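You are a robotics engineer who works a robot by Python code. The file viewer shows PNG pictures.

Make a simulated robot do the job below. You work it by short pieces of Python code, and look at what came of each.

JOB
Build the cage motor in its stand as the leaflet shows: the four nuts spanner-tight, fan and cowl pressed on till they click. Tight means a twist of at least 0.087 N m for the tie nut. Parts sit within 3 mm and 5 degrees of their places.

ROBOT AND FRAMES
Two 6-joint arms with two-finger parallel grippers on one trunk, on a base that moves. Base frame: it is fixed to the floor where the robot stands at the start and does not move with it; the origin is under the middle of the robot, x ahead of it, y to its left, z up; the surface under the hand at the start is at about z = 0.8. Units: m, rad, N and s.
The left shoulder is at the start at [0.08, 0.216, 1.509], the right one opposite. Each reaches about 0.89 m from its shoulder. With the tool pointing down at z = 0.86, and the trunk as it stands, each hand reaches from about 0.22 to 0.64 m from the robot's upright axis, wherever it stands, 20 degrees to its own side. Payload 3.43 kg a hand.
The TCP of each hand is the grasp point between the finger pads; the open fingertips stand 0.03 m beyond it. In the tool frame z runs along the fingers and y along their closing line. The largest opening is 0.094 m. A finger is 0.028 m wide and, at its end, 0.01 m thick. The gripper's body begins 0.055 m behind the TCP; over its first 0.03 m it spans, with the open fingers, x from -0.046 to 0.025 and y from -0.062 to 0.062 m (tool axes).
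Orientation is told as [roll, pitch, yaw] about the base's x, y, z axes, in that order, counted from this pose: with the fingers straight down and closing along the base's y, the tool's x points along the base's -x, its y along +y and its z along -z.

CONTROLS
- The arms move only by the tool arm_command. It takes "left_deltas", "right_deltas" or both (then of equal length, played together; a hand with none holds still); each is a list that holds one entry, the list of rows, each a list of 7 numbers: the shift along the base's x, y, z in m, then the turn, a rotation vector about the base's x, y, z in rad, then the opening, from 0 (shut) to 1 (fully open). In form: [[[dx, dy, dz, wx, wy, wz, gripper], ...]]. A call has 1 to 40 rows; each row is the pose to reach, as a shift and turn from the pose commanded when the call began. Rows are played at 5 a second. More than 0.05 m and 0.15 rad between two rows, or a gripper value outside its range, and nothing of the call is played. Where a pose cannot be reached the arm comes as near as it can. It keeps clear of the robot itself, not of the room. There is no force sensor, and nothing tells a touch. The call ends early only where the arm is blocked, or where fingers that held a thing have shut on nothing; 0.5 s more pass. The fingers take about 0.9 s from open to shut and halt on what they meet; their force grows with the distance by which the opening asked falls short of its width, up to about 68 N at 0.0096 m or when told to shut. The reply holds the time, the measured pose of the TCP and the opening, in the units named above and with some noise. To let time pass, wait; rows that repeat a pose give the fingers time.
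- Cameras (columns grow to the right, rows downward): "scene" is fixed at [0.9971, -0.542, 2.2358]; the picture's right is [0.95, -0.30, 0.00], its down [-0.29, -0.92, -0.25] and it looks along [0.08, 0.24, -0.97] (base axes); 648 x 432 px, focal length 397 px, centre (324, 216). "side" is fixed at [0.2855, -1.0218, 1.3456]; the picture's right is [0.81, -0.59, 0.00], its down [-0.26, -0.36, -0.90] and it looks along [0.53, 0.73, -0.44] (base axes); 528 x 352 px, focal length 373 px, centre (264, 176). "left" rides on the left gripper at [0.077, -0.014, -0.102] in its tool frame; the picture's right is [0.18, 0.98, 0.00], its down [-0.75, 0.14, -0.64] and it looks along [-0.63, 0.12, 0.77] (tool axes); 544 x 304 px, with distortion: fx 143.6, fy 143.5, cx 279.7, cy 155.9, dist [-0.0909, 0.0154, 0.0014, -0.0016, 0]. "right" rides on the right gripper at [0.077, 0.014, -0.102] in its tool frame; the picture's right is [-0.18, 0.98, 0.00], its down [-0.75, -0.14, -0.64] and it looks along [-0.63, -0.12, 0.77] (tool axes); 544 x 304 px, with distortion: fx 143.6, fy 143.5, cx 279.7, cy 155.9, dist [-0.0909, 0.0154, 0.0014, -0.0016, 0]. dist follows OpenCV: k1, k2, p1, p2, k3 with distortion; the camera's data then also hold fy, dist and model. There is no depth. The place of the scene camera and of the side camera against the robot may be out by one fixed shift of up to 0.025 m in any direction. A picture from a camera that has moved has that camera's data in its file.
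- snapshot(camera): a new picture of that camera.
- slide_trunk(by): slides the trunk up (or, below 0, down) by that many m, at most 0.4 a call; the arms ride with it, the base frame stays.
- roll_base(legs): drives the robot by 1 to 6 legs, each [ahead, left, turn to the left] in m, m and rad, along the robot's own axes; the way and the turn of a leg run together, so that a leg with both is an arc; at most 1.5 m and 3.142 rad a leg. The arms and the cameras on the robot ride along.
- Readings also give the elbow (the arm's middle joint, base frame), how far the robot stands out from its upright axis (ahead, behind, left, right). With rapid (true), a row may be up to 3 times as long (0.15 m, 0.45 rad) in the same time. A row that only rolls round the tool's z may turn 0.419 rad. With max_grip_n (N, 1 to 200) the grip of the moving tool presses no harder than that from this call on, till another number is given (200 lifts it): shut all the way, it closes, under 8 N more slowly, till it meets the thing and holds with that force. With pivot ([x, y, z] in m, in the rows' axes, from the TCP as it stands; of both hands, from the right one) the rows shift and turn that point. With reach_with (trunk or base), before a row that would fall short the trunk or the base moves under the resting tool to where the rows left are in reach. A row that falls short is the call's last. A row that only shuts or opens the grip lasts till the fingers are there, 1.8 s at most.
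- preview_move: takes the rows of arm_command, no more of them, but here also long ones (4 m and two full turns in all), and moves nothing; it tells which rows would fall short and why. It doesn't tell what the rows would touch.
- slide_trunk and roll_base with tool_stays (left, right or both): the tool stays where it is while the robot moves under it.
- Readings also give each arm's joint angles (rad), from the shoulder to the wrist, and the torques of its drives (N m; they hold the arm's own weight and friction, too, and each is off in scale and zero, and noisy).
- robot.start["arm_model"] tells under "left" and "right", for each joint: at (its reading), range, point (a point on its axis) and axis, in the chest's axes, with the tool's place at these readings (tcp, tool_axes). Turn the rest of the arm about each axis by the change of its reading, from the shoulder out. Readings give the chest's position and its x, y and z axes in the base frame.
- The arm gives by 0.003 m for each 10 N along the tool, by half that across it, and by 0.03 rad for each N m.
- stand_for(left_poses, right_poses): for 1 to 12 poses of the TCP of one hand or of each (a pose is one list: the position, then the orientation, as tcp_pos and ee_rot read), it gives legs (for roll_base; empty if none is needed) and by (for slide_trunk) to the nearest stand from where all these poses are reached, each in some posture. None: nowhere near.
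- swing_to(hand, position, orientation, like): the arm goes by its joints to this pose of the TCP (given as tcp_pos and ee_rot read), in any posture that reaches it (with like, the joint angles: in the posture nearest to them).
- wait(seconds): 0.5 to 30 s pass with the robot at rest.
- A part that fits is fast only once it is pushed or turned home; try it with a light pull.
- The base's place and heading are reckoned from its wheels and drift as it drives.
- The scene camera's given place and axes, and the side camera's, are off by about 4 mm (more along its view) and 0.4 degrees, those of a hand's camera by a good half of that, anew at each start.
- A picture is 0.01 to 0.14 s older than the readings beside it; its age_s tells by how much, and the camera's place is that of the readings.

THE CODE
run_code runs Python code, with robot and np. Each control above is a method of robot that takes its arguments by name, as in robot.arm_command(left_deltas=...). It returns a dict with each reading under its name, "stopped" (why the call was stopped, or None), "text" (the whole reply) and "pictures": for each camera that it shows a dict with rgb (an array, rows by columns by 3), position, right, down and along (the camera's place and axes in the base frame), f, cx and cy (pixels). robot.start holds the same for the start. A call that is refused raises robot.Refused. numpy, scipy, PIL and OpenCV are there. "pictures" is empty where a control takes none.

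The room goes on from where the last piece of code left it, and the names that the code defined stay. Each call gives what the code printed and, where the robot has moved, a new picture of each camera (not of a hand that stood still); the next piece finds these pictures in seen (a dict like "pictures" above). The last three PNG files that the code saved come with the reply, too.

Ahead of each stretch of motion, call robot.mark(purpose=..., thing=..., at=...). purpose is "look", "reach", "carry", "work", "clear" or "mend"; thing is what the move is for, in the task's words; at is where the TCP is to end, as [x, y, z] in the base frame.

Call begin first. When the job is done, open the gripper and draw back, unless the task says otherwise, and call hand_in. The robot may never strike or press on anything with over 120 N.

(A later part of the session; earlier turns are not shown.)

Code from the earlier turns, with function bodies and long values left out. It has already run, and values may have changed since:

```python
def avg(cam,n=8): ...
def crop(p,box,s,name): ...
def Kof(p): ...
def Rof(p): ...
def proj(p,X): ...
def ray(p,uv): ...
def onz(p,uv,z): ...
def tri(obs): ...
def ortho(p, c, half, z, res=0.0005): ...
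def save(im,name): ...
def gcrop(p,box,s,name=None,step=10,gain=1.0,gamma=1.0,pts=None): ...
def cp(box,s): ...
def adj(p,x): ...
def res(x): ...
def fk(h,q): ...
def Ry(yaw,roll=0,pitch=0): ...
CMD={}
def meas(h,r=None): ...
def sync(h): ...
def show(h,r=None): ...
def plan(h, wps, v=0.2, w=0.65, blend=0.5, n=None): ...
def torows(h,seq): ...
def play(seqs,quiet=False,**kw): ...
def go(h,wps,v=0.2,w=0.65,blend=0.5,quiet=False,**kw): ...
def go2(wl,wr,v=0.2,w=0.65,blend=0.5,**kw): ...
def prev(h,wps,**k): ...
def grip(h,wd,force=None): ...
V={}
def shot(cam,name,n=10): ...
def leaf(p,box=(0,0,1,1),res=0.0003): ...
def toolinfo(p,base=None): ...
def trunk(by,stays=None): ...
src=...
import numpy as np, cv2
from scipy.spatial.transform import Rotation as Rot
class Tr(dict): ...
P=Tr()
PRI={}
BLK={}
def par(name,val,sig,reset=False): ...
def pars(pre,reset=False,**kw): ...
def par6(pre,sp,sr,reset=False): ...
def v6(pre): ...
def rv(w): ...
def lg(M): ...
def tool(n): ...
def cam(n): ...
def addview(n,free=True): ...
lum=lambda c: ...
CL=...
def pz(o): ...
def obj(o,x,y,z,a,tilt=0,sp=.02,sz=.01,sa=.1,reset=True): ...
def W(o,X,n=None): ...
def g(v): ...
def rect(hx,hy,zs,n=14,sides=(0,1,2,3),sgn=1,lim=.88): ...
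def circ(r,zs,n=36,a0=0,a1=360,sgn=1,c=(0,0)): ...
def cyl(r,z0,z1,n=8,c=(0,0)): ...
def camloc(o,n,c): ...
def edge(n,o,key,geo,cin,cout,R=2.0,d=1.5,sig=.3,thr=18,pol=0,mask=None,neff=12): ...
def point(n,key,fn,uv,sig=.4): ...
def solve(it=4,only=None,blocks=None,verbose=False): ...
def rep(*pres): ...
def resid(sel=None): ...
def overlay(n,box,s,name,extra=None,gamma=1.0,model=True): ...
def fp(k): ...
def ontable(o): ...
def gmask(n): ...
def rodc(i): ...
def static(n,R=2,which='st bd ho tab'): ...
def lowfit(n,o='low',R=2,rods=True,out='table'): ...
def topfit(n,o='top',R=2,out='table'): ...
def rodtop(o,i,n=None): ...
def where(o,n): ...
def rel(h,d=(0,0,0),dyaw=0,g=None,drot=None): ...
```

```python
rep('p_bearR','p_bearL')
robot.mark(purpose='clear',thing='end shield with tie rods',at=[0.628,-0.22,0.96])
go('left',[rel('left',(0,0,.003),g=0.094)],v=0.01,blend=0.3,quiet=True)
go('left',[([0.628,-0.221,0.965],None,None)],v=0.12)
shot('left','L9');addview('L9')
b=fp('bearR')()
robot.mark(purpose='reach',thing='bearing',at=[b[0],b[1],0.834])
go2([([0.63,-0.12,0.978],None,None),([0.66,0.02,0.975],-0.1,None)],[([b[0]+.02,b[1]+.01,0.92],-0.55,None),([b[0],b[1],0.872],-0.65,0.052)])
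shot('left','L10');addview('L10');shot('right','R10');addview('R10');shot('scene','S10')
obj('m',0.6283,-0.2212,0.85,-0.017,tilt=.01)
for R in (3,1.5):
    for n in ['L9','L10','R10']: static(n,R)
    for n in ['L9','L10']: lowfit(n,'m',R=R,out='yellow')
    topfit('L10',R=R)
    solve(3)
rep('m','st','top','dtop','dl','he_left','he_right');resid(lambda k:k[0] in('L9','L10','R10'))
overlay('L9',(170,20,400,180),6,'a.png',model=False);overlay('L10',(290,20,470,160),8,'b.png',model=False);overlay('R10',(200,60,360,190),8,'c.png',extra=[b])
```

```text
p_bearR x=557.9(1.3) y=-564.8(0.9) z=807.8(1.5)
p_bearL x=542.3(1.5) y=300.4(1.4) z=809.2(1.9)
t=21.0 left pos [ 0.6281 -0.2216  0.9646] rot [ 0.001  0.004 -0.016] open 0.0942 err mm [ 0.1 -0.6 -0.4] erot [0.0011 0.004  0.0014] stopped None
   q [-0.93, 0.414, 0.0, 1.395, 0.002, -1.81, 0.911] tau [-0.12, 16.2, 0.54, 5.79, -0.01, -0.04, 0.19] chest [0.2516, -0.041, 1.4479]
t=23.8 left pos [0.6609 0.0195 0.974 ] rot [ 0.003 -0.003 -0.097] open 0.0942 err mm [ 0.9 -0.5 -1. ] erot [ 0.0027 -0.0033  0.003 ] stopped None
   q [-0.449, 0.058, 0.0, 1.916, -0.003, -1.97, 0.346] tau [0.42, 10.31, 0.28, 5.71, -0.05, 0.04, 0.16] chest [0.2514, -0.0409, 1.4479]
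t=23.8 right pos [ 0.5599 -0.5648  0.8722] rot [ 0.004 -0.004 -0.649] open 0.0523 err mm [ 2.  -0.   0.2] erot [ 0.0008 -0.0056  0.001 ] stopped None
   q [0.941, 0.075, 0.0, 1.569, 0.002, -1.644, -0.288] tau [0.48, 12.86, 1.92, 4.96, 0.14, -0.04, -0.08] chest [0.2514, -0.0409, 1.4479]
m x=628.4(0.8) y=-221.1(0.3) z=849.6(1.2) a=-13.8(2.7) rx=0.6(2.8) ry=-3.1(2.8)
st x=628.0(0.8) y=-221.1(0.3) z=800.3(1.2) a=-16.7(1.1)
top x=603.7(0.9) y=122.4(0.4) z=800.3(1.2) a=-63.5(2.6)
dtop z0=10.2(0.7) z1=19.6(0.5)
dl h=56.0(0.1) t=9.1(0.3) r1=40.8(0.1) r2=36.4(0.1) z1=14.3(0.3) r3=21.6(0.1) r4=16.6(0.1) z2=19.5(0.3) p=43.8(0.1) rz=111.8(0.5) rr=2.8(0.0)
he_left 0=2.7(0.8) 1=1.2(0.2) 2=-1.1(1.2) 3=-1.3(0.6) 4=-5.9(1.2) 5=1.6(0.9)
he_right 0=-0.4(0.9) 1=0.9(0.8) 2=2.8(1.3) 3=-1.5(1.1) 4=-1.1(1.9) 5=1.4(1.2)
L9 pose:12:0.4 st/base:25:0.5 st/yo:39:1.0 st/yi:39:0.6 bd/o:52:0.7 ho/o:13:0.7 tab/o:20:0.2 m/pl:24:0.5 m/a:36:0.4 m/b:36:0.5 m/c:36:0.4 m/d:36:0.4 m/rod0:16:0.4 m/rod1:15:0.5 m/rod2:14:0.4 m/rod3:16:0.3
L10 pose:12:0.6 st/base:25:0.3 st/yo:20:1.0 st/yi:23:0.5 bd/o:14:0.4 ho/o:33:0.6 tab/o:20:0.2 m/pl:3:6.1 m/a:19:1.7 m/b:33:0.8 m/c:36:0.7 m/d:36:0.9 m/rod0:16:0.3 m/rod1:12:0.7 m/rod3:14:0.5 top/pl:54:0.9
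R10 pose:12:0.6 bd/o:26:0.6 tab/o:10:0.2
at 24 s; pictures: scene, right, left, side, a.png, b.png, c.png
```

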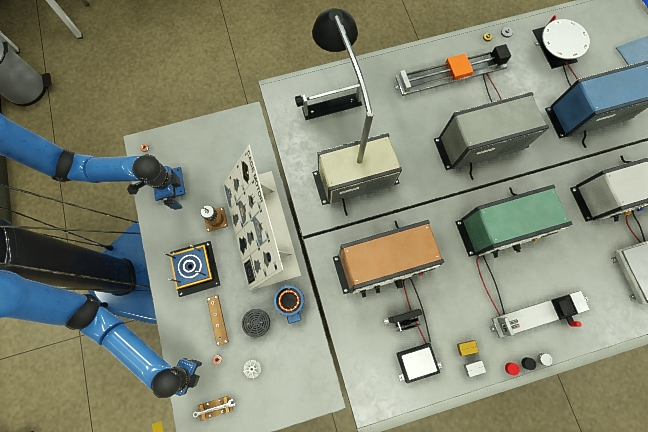

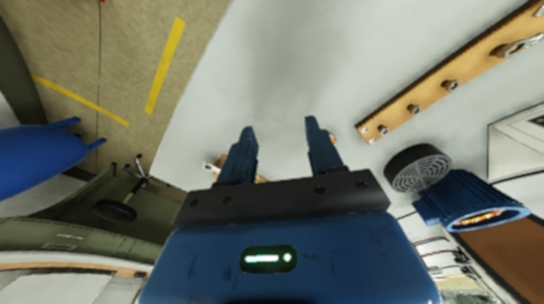

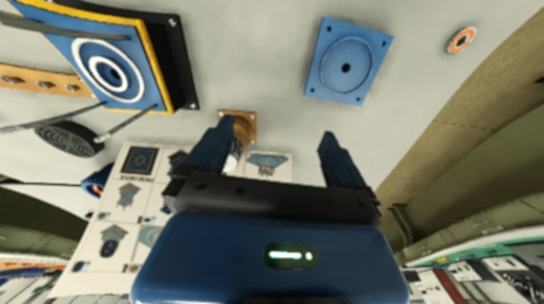

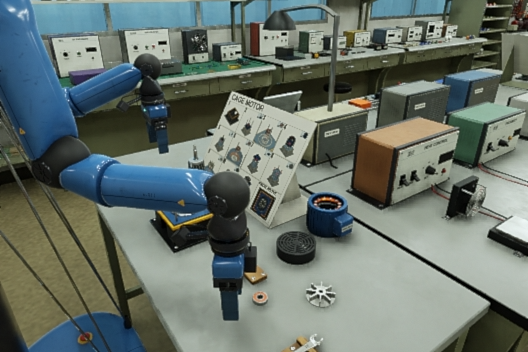

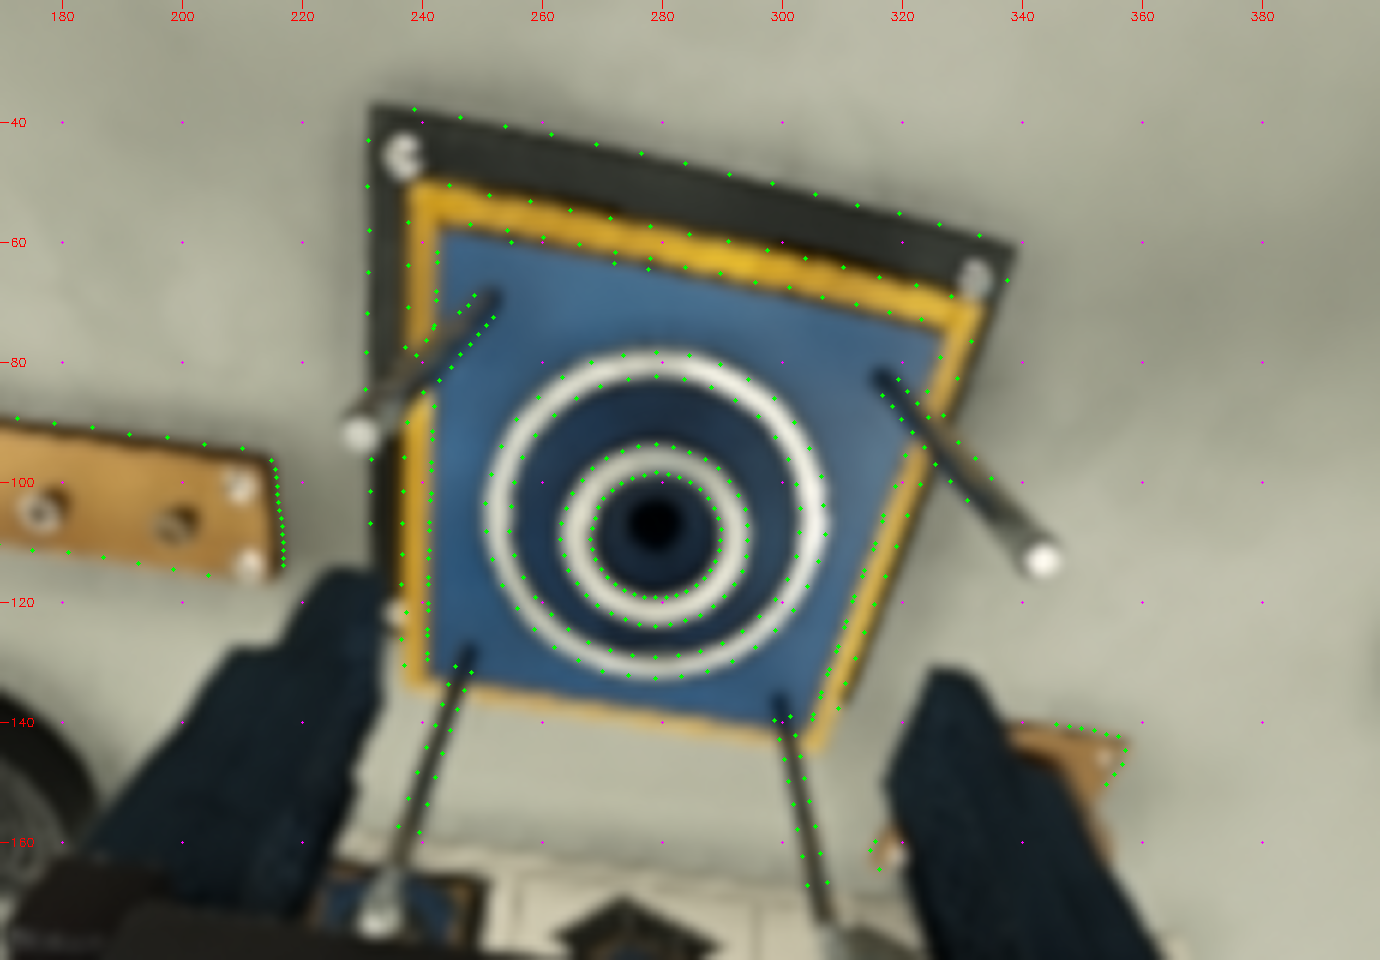

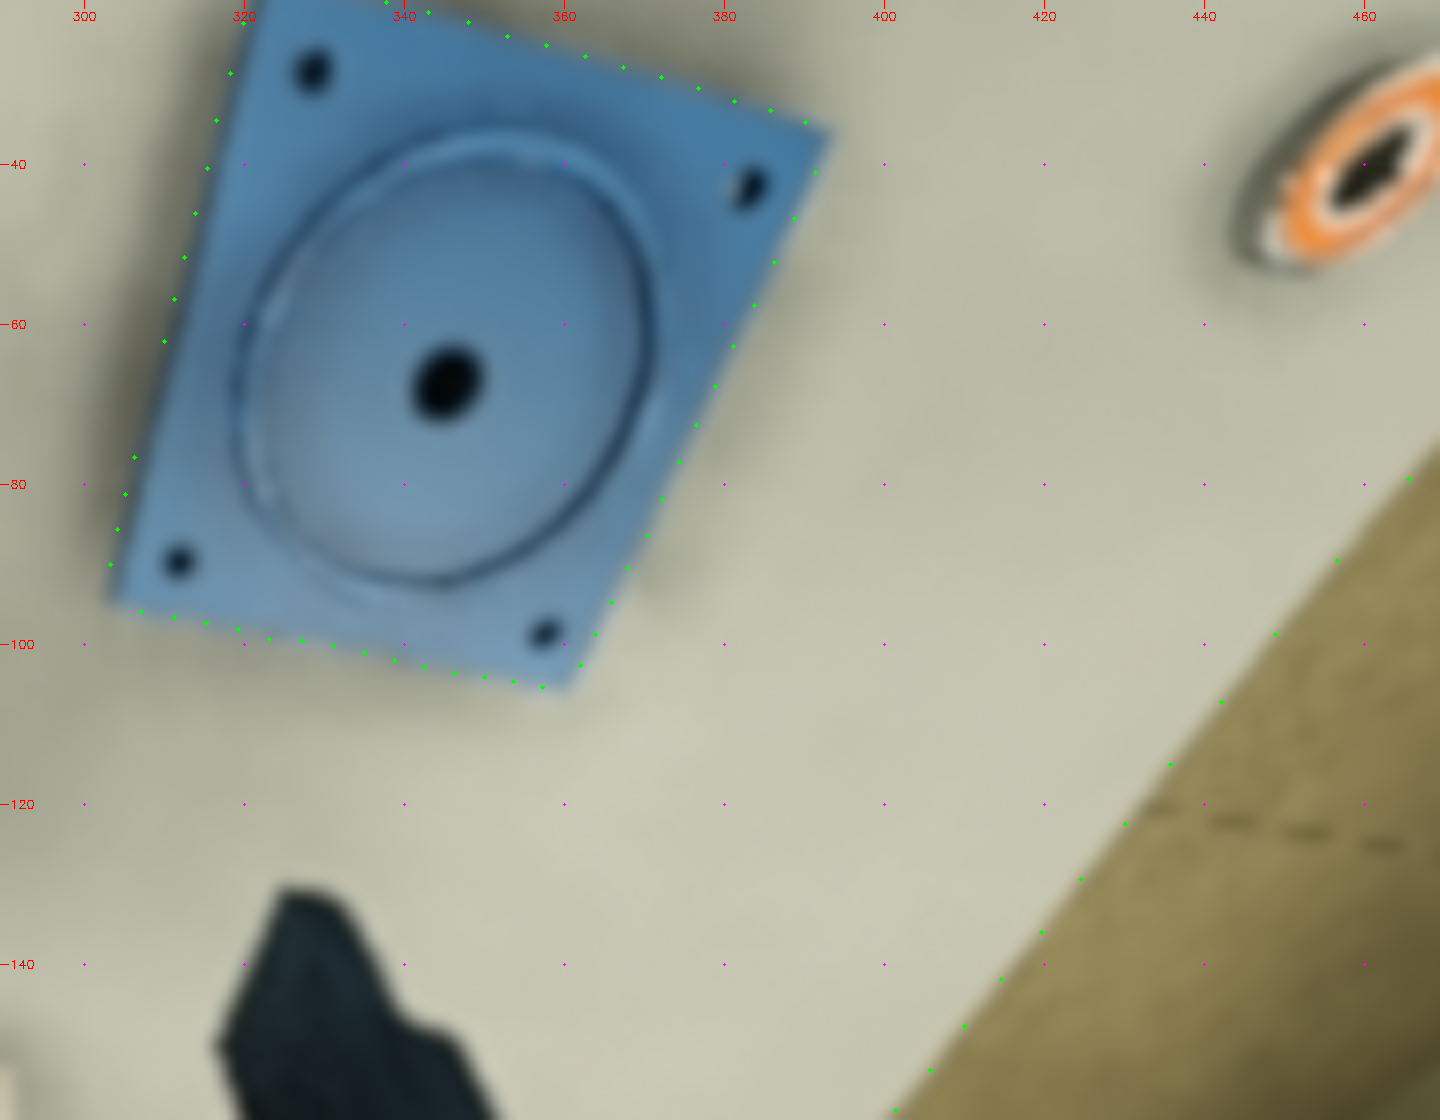

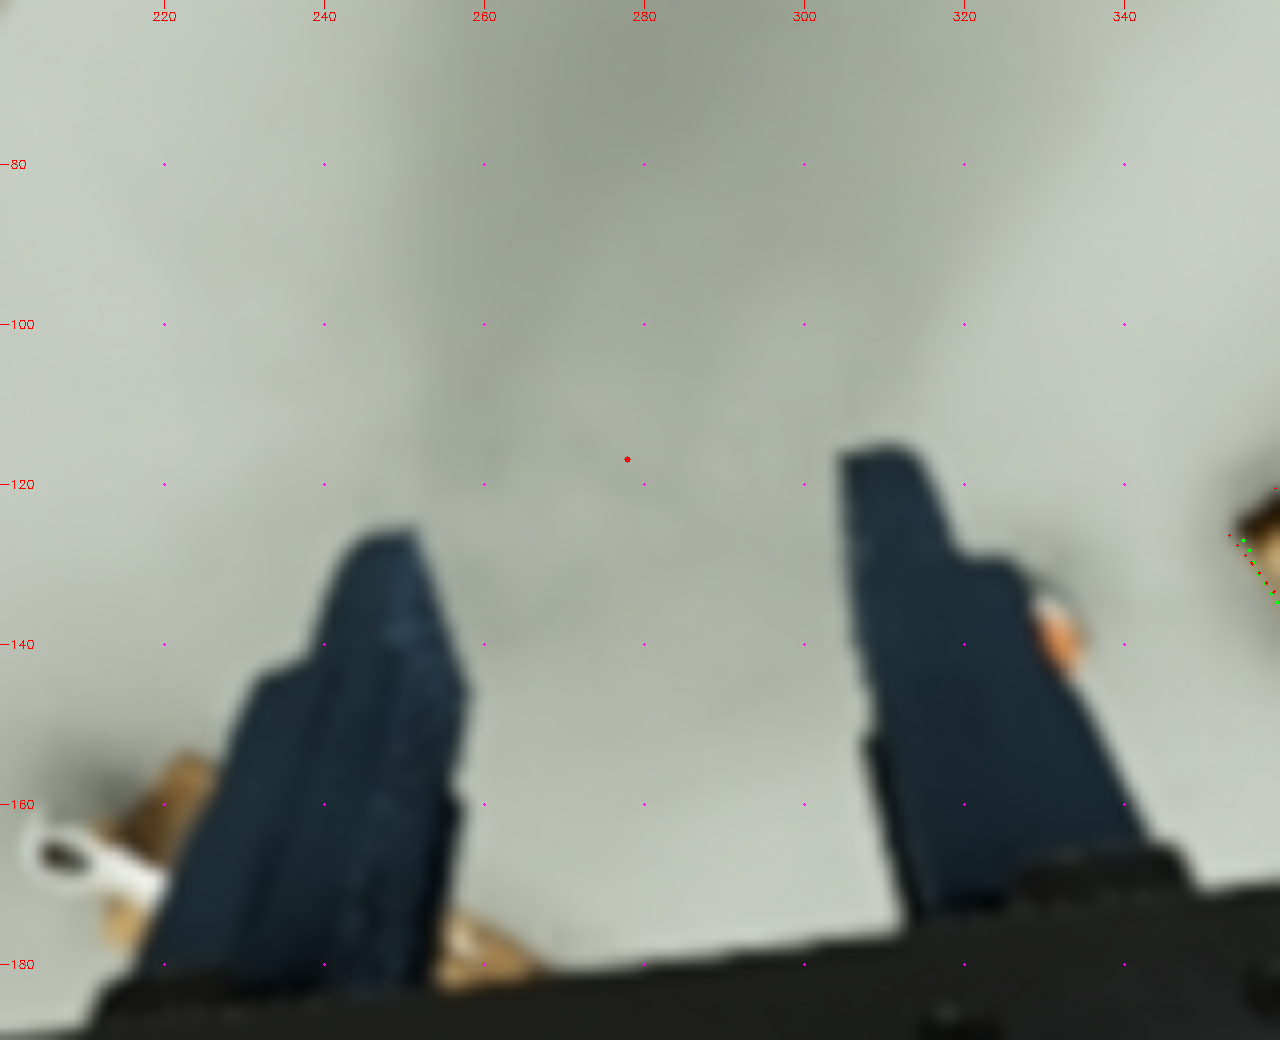

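```python
shot('side','D10')
a=gcrop(V['S10'],(160,290,320,432),7);save(a,'a.png');gcrop(V['D10'],(200,230,350,352),8,'b.png')
A=V['S0']['rgb'];B=V['S10']['rgb'];B=B*np.median(A/(B+1e-3))
save(cv2.resize(np.abs(A-B)*3,None,fx=2,fy=2),'c.png')
print(tri([(cam('S10'),(217,358)),(cam('D10'),(260,296.5))]))
```

```text
(array([ 0.6351, -0.546 ,  0.8044]), [array([0.1, 0.1]), array([-0.3, -0.1])])
at 24 s; pictures: a.png, b.png, c.png
```

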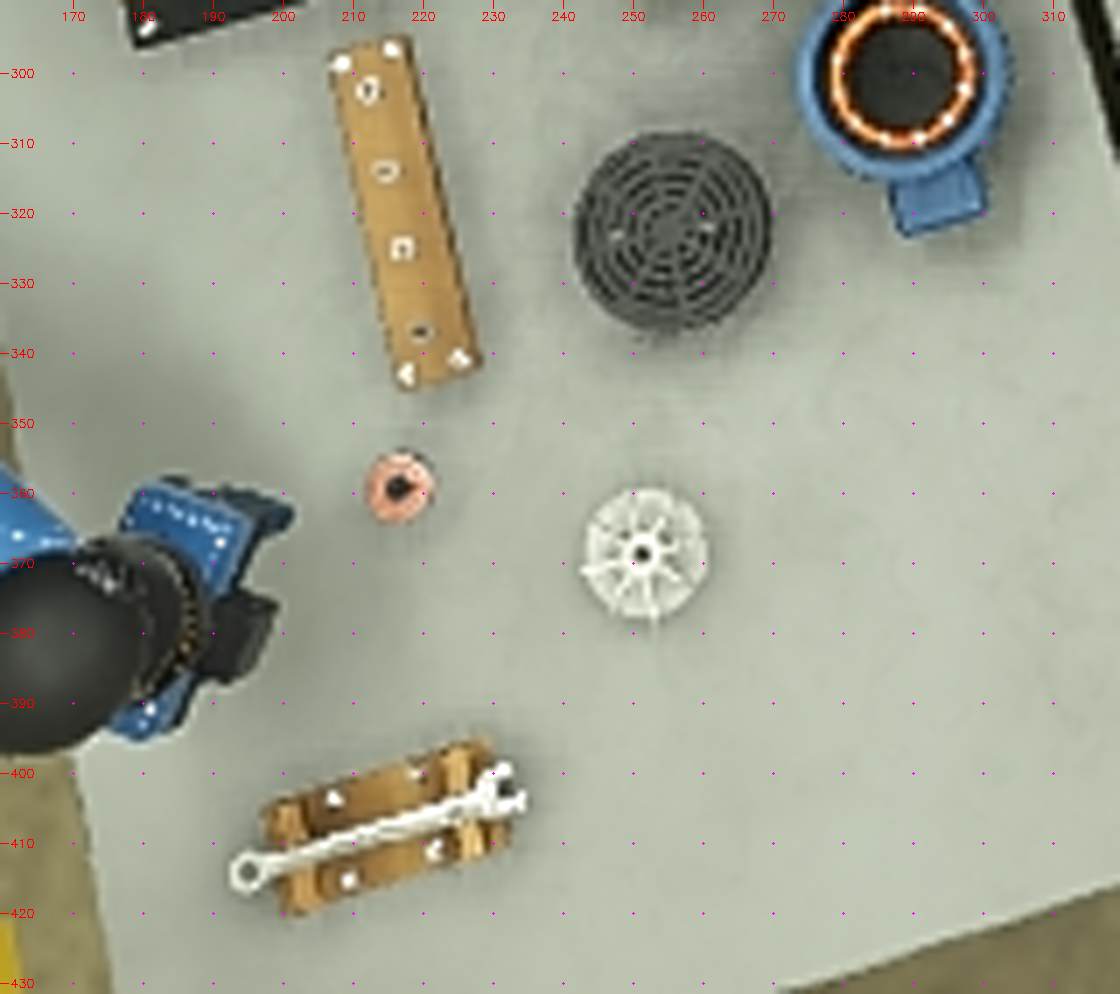

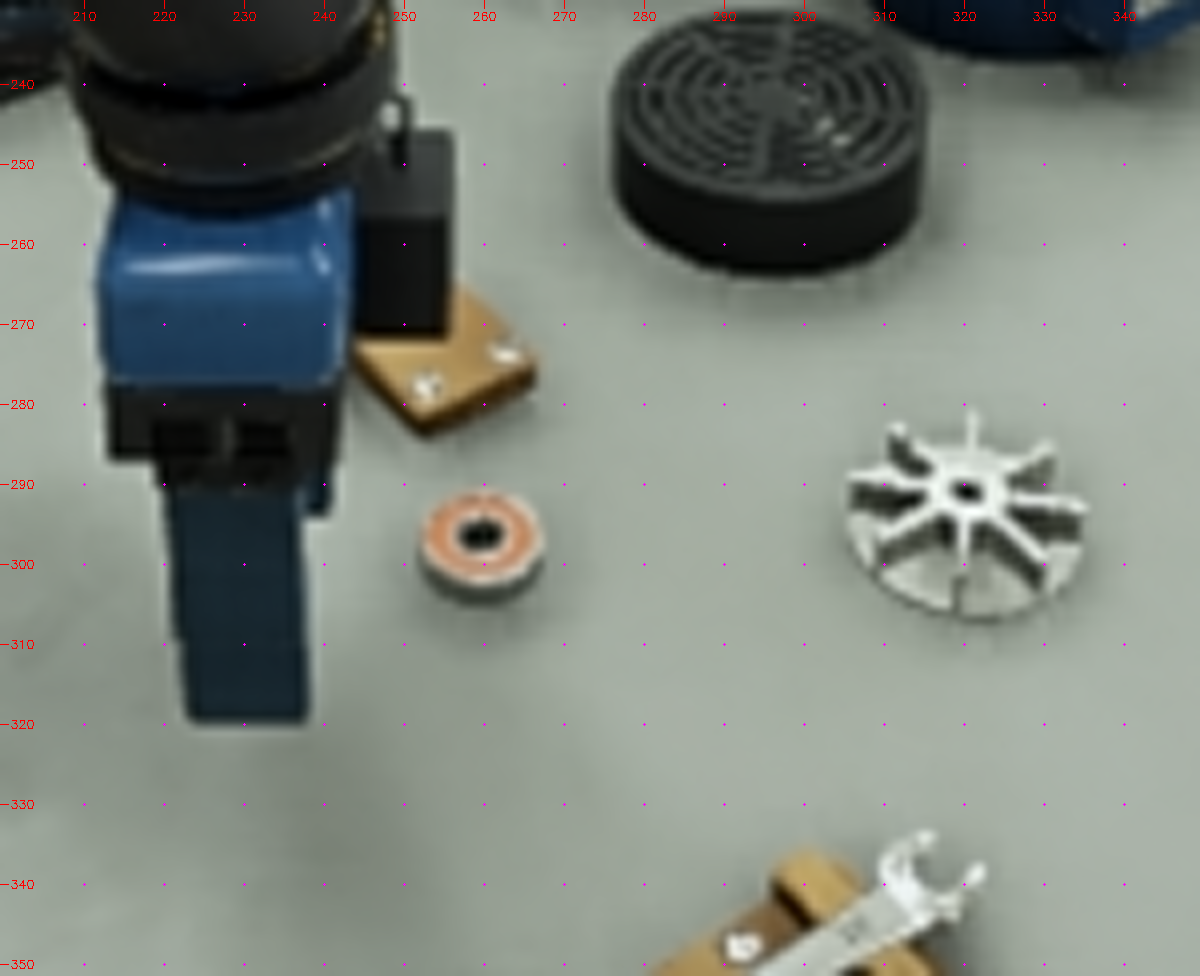

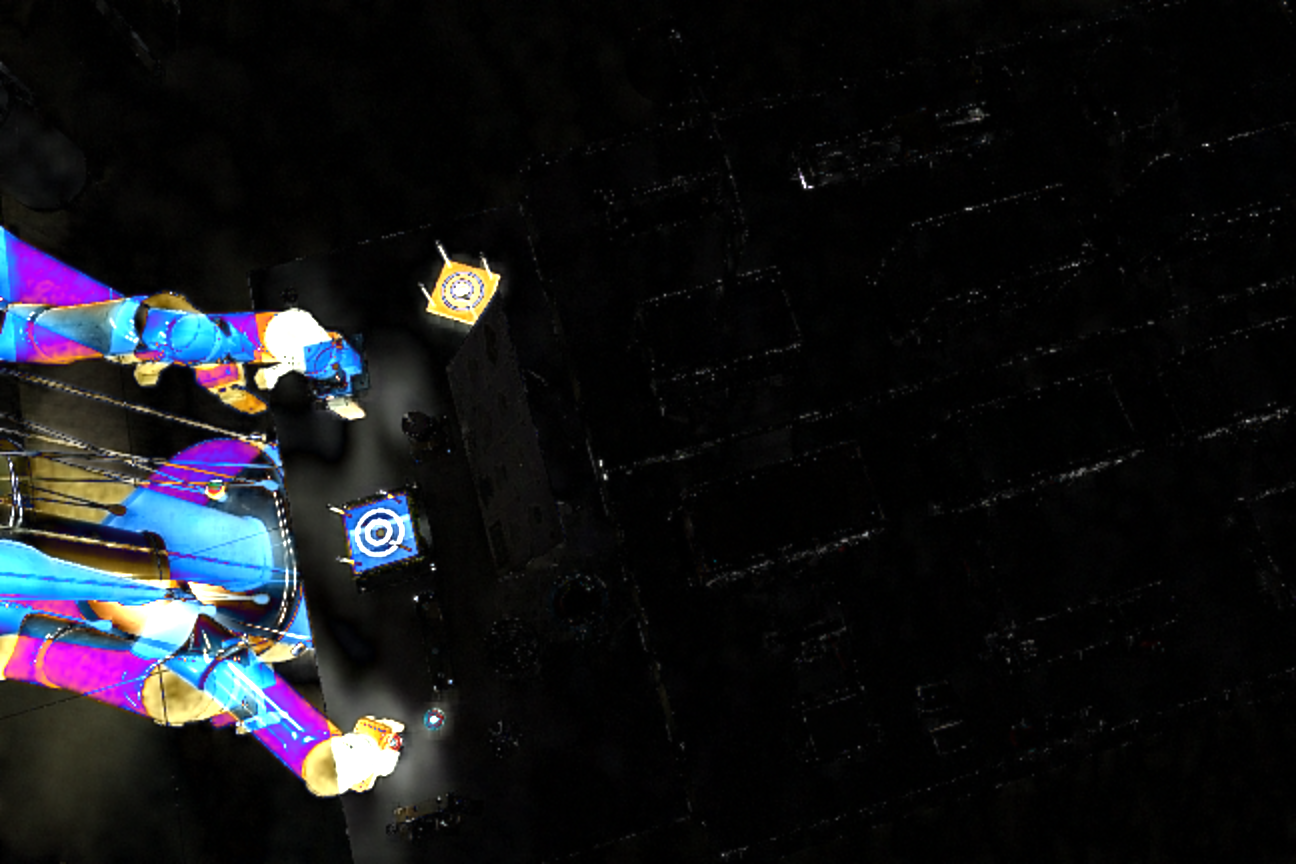

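```python
b1=onz(cam('S10'),cp((160,290),7)(399,487),0.809);b2=onz(cam('D10'),cp((200,230),8)(481,535),0.809);print(b1,b2)
b=(b1+b2)/2
robot.mark(purpose='reach',thing='bearing',at=[b[0],b[1],0.835])
go('right',[([b[0]-.001,b[1],0.853],-0.02,0.046)],v=0.12)
shot('right','R11');addview('R11')
for R in (3,1.5):
    static('R11',R);solve(3)
overlay('R11',(200,60,360,190),8,'c.png',extra=[b])
```

```text
[ 0.6337 -0.5488  0.809 ] [ 0.6323 -0.5499  0.809 ]
t=25.8 right pos [ 0.6336 -0.5493  0.8518] rot [-0.005  0.001 -0.019] open 0.0462 err mm [ 1.6  0.  -1.2] erot [-0.005   0.0011  0.001 ] stopped None
   q [0.773, 0.188, 0.0, 1.368, -0.003, -1.555, -0.75] tau [0.59, 15.52, 1.67, 4.96, 0.23, 0.04, -0.01] chest [0.2515, -0.0409, 1.4479]
at 26 s; pictures: scene, right, side, c.png
```

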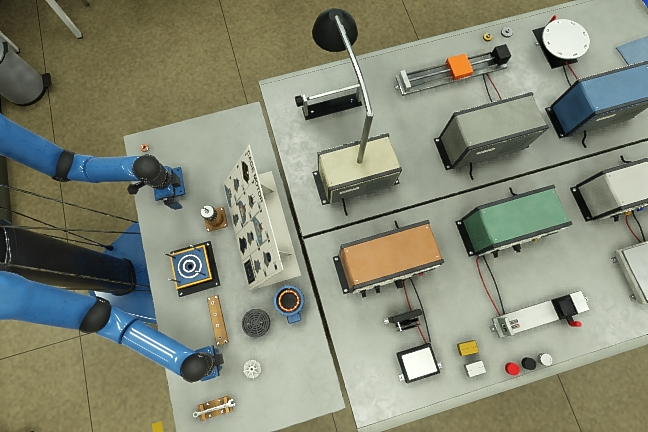

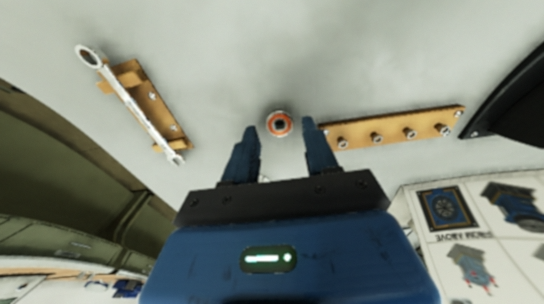

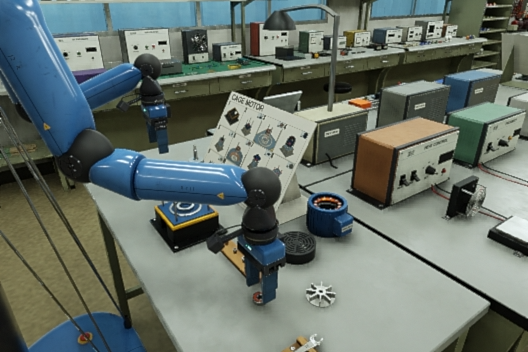

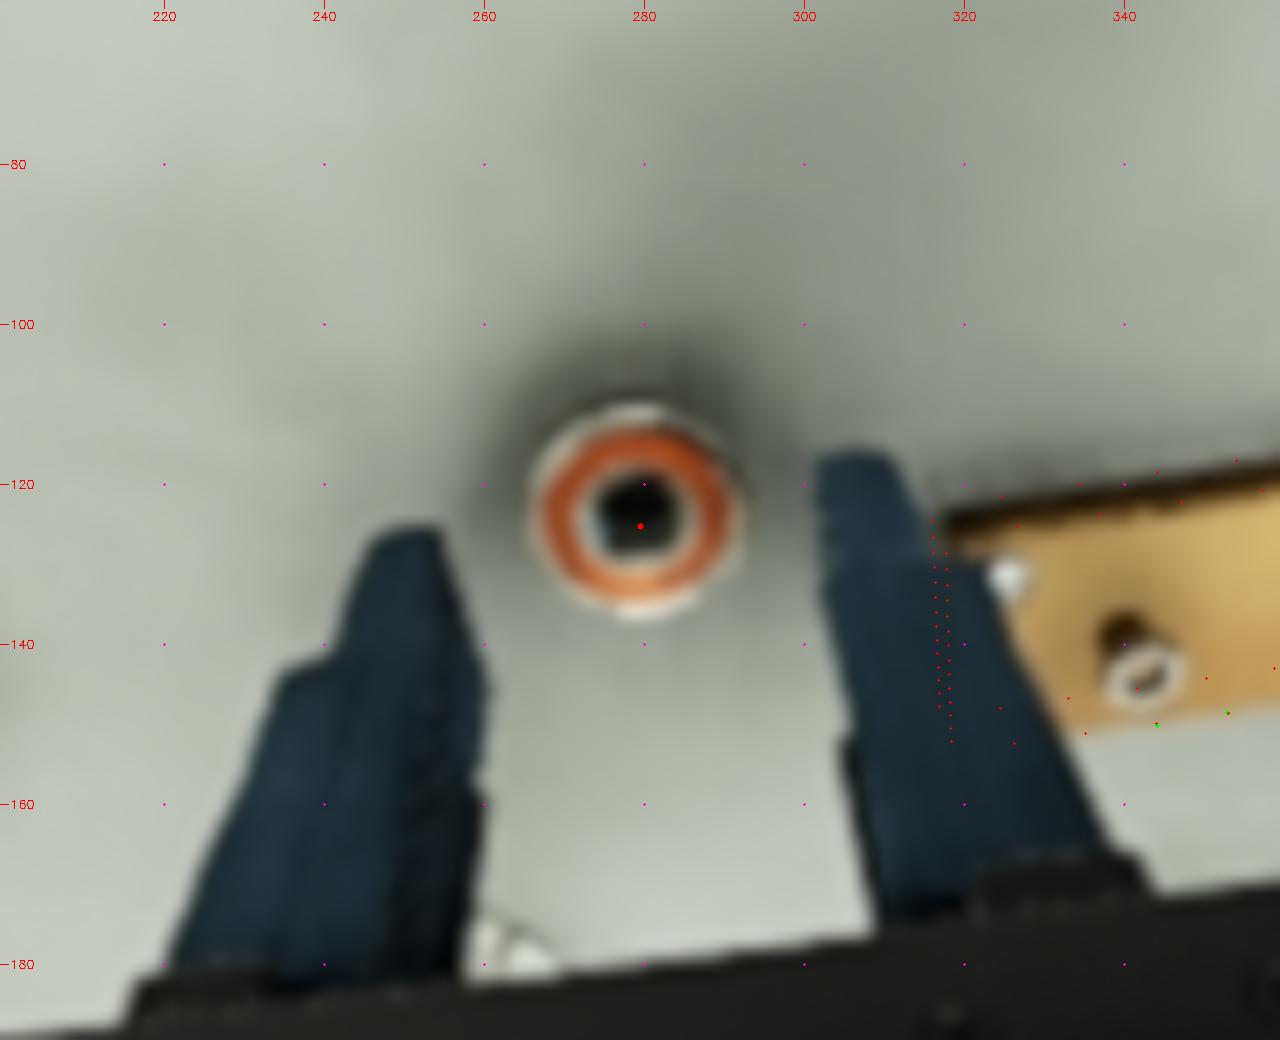

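```python
i0=src.index('def edge(');i1=src.index('def point(')
esrc=src[i0:i1].replace('mask=None,neff=12)','mask=None,neff=12,chan=None)').replace('gm[4:-4]=np.linalg.norm(pr[8:]-pr[:-8],axis=1)','gm[4:-4]=np.linalg.norm(pr[8:]-pr[:-8],axis=1) if chan is None else np.maximum((pr[:-8]-pr[8:])@np.array(chan,float),0)').replace('ct.append((b-a)/(b+a))','ct.append((b-a)/(b+a) if chan is None else 0)')
exec(esrc)
CL['orange']=lambda c:c[0]-c[2]>35
pars('db',h=(.010,.0007),ro=(.014,.001),ri=(.0085,.001))
def bearfit(n,o,R=2):
    edge(n,o,'o',circ('db.ro',['db.h']),'orange','any',R=R,chan=[1,0,-1]);edge(n,o,'i',circ('db.ri',['db.h'],sgn=-1),'orange','any',R=R,chan=[1,0,-1])
obj('b1',b[0]-.002,b[1],0.8,0);ontable('b1')
point('S10','b1',lambda:W('b1',[0,0,P['db.h']]),cp((160,290),7)(399,487));point('D10','b1',lambda:W('b1',[0,0,P['db.h']]),cp((200,230),8)(481,535))
for R in (2.5,1.5): bearfit('R11','b1',R);solve(3)
rep('b1','db');t,M=tool('R11');print(t,t-CMD['right'][0])
d=np.array([P['b1.x']-t[0],P['b1.y']-t[1],0.835-t[2]]);print(d)
go('right',[rel('right',d)],v=0.05)
grip('right',0,25)
shot('right','R12');addview('R12')
obj('@b1',0,0,-0.035,0);PRI['@b1.y']=(0,.0002)
BLK[('con','b1z')]=lambda:np.array([(W('@b1',[0,0,0],'R12')[2]-P['T.z'])/.0002])
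for R in (3,1.5): static('R12',R);bearfit('R12','@b1',R);solve(3)
rep('@b1','db','he_right');overlay('R12',(200,60,360,190),8,'c.png')
```

```text
b1 x=631.8(0.9) y=-549.7(0.6) z=800.1(1.2) a=0.2(100.0)
db h=9.5(0.6) ro=13.0(0.1) ri=8.5(0.1)
[ 0.6333 -0.5495  0.8527] [ 0.0013 -0.0002 -0.0003]
[-0.0015 -0.0002 -0.0177]
t=26.9 right pos [ 0.6315 -0.5489  0.8329] rot [-0.005  0.001 -0.021] open 0.0462 err mm [ 1.   0.6 -2.4] erot [-0.005   0.0011 -0.001 ] stopped None
   q [0.777, 0.194, 0.0, 1.304, -0.003, -1.497, -0.752] tau [1.19, 14.7, 1.88, 4.87, 0.11, 0.04, -0.12] chest [0.2515, -0.0409, 1.4479]
t=28.8 right pos [ 0.6314 -0.5491  0.8334] rot [-0.003  0.001 -0.021] open 0.031 err mm [ 0.9  0.4 -1.9] erot [-0.003   0.0011 -0.001 ] stopped None
   q [0.778, 0.194, 0.0, 1.306, -0.003, -1.499, -0.752] tau [1.07, 14.94, 1.98, 4.41, 0.04, 0.0, -0.09] chest [0.2515, -0.0409, 1.4479]
@b1 x=-0.6(0.9) y=0.0(0.2) z=-34.5(1.2) a=0.1(100.0)
db h=9.5(0.6) ro=13.0(0.1) ri=8.6(0.1)
he_right 0=0.0(0.8) 1=0.3(0.3) 2=2.1(1.2) 3=-1.5(1.0) 4=-0.8(1.7) 5=1.6(1.1)
at 29 s; pictures: scene, right, side, c.png
```

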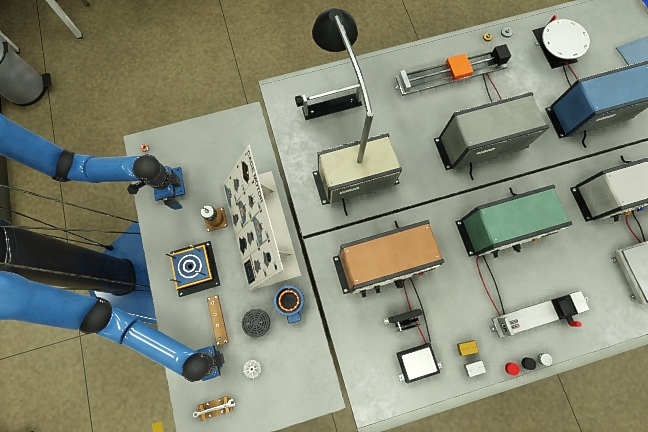

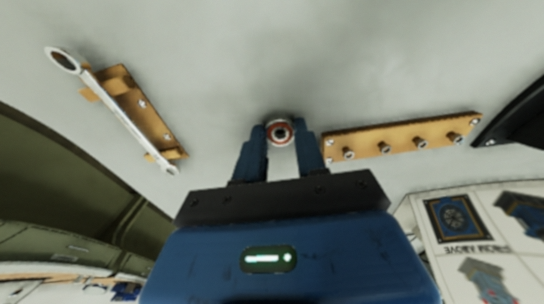

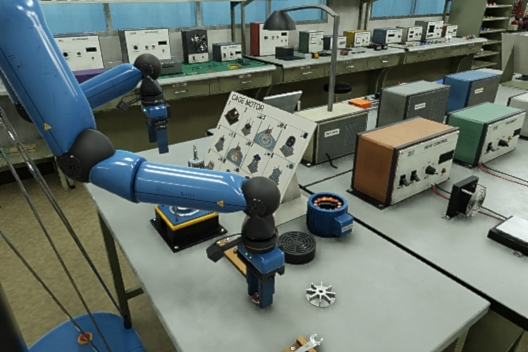

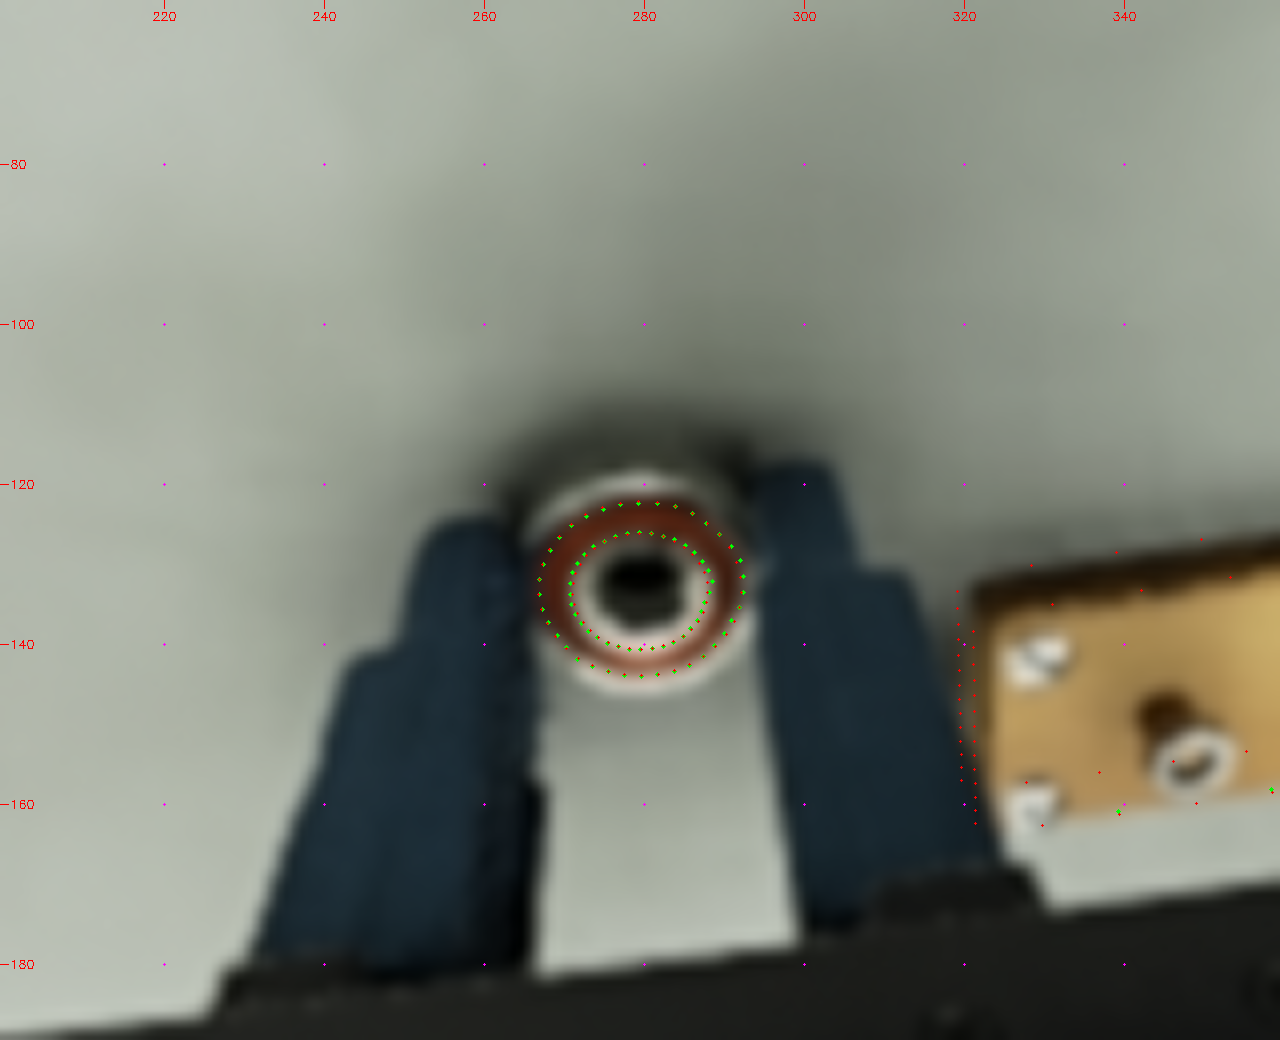

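```python
mx,my=P['m.x'],P['m.y']
robot.mark(purpose='carry',thing='bearing',at=[mx,my,0.9])
go('right',[rel('right',(0,0.003,.04)),([mx,-0.36,0.932],-0.017,None),([mx,my-.02,0.932],None,None),([mx,my,0.912],None,None)],v=0.17,blend=0.6)
shot('right','R13');addview('R13');shot('left','L13');addview('L13')
obj('@b13',P['@b1.x'],0,P['@b1.z'],0);PRI['@b13.y']=(0,.0002)
BLK[('con','b13z')]=lambda:np.array([(P['@b13.z']-P['@b1.z'])/.0002])
for R in (3,1.5,1.5): static('R13',R);lowfit('R13','m',R=R,out='yellow');bearfit('R13','@b13',R);solve(3)
rep('@b13','m','he_right');print(where('@b13','R13'));resid(lambda k:k[0]=='R13')
overlay('R13',(190,30,380,190),7,'c.png',model=False);overlay('L13',(40,20,220,140),7,'b.png',extra=[W('@b13',circ(.016,[.01])()[0][0],'R13')])
```

```text
t=32.3 right pos [ 0.6306 -0.2228  0.912 ] rot [-0.005  0.003 -0.021] open 0.031 err mm [ 2.9 -1.7 -0. ] erot [-0.0049  0.0031 -0.004 ] stopped None
   q [-0.113, -0.152, 0.0, 1.941, -0.003, -1.792, 0.136] tau [1.16, 7.54, 1.84, 5.2, 0.3, 0.04, -0.13] chest [0.2516, -0.0409, 1.4479]
@b13 x=-0.3(0.8) y=0.0(0.2) z=-34.5(1.2) a=-0.0(100.0)
m x=628.0(0.7) y=-221.2(0.2) z=849.5(1.2) a=-14.7(2.2) rx=-0.6(2.2) ry=-3.5(2.2)
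he_right 0=-0.1(0.8) 1=0.2(0.3) 2=2.1(1.2) 3=-1.4(0.9) 4=-0.9(1.5) 5=1.7(1.0)
(array([ 0.6287, -0.2213,  0.8776]), array([-0.0033,  0.0031, -0.0204]))
R13 pose:12:0.8 st/base:27:0.5 st/yo:33:0.6 st/yi:29:0.5 bd/o:42:0.7 ho/o:31:0.3 m/pl:22:0.6 m/a:24:0.9 m/b:23:0.7 m/c:5:1.7 m/d:5:6.7 m/rod1:12:0.9 m/rod2:16:0.3 @b13/o:36:0.6 @b13/i:35:0.4
at 32 s; pictures: scene, right, side, c.png, b.png
```

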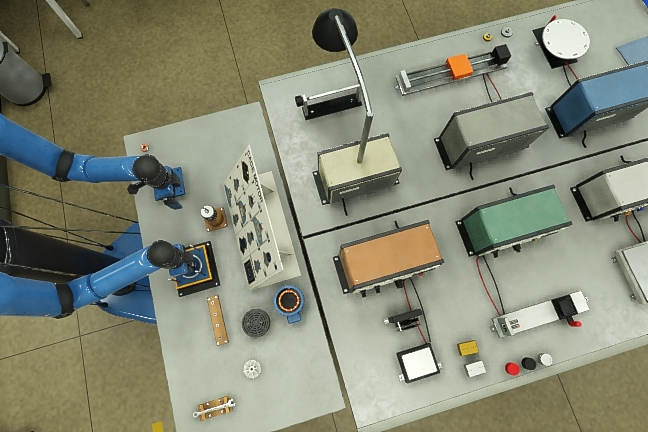

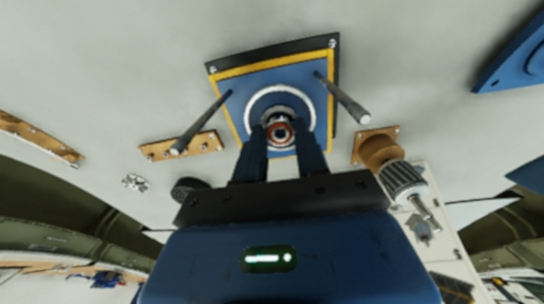

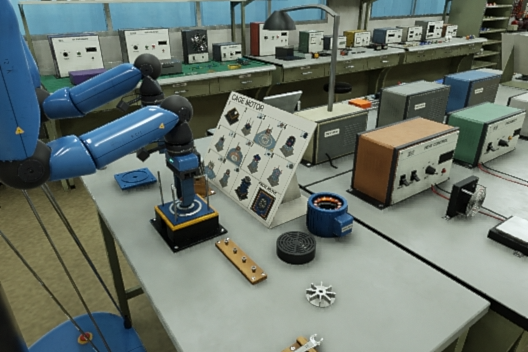

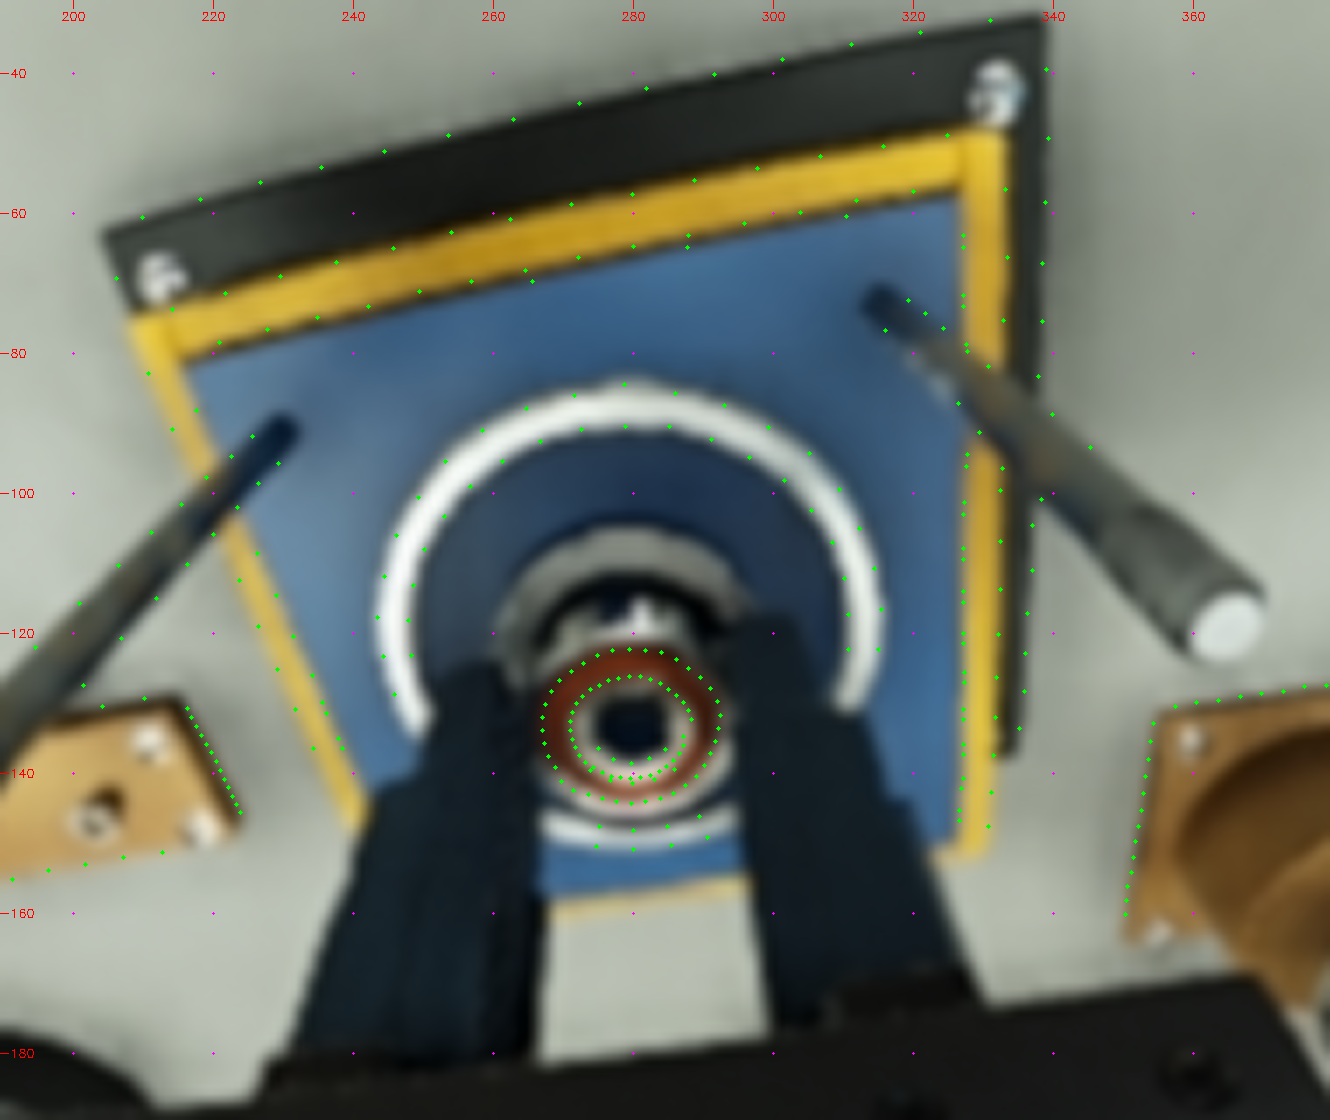

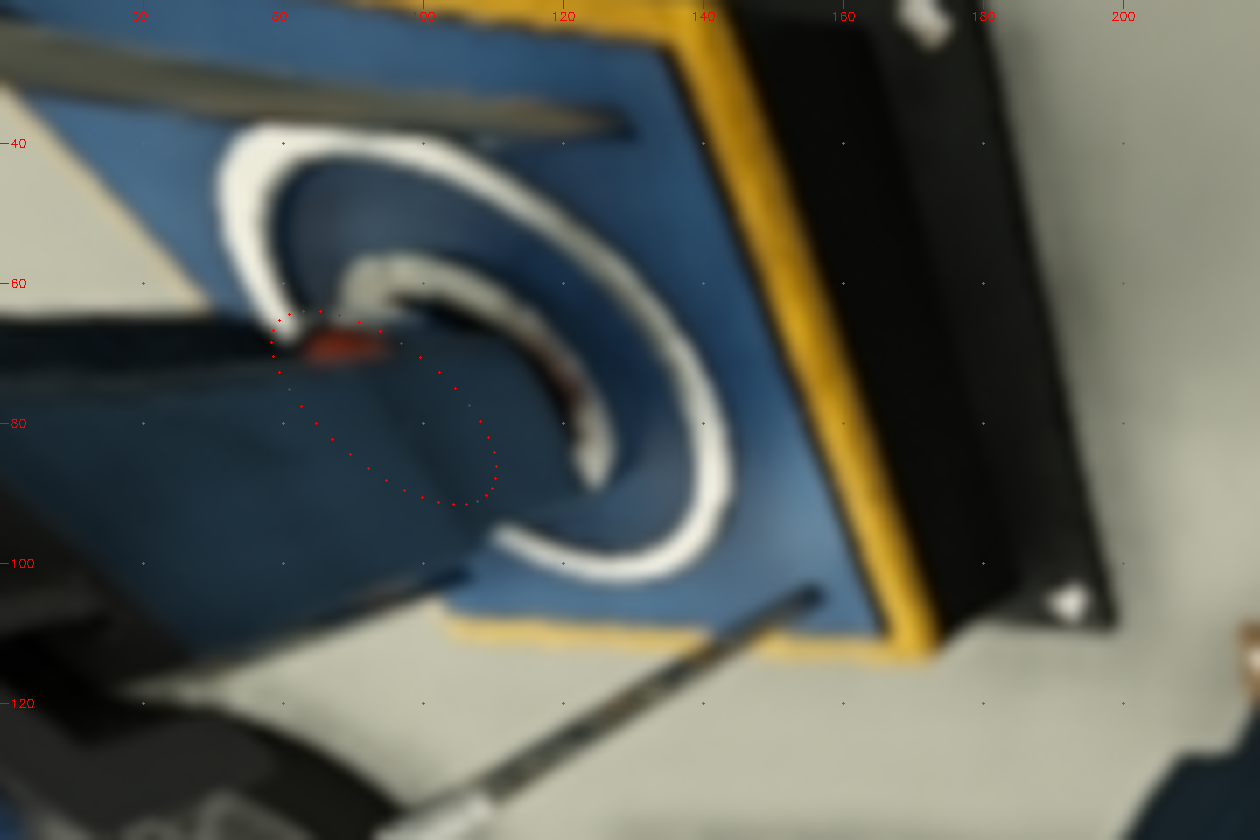

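```python
BLK.pop(('R13','m','d'),None)
CL['white']=lambda c:lum(c)>95
go('right',[rel('right',(-.0007,0,-.005)),rel('right',(-.0007,0,-.0122))],v=0.015)
shot('right','R14');addview('R14',False)
obj('@b14',P['@b1.x'],0,P['@b1.z'],0);PRI['@b14.y']=(0,.0003)
for R in (3,1.5): static('R14',R);lowfit('R14','m',R=R,out='yellow');BLK.pop(('R14','m','d'),None);bearfit('R14','@b14',R);solve(3)
rep('@b13','@b14','m');print(where('@b14','R14'),where('@b13','R14'))
overlay('R14',(230,80,330,170),10,'c.png',model=False)
```

```text
t=33.8 right pos [ 0.6287 -0.2222  0.9006] rot [-0.003  0.003 -0.021] open 0.031 err mm [ 1.7 -1.1  0.8] erot [-0.0029  0.0031 -0.004 ] stopped None
   q [-0.113, -0.157, 0.0, 1.908, -0.002, -1.754, 0.138] tau [0.93, 8.03, 1.84, 5.39, 0.21, 0.18, -0.11] chest [0.2513, -0.0409, 1.4479]
@b13 x=-0.4(0.8) y=0.1(0.1) z=-34.6(1.2) a=-0.1(100.0)
@b14 x=-0.7(1.0) y=0.1(0.2) z=-34.1(1.5) a=0.0(100.0)
m x=628.1(0.7) y=-221.2(0.2) z=849.5(1.2) a=-16.0(2.0) rx=-0.8(1.8) ry=-2.4(2.0)
(array([ 0.6271, -0.2212,  0.8659]), array([-0.0026,  0.0036, -0.0212])) (array([ 0.6274, -0.2213,  0.8655]), array([-0.0026,  0.0036, -0.0214]))
at 34 s; pictures: scene, right, side, c.png
```

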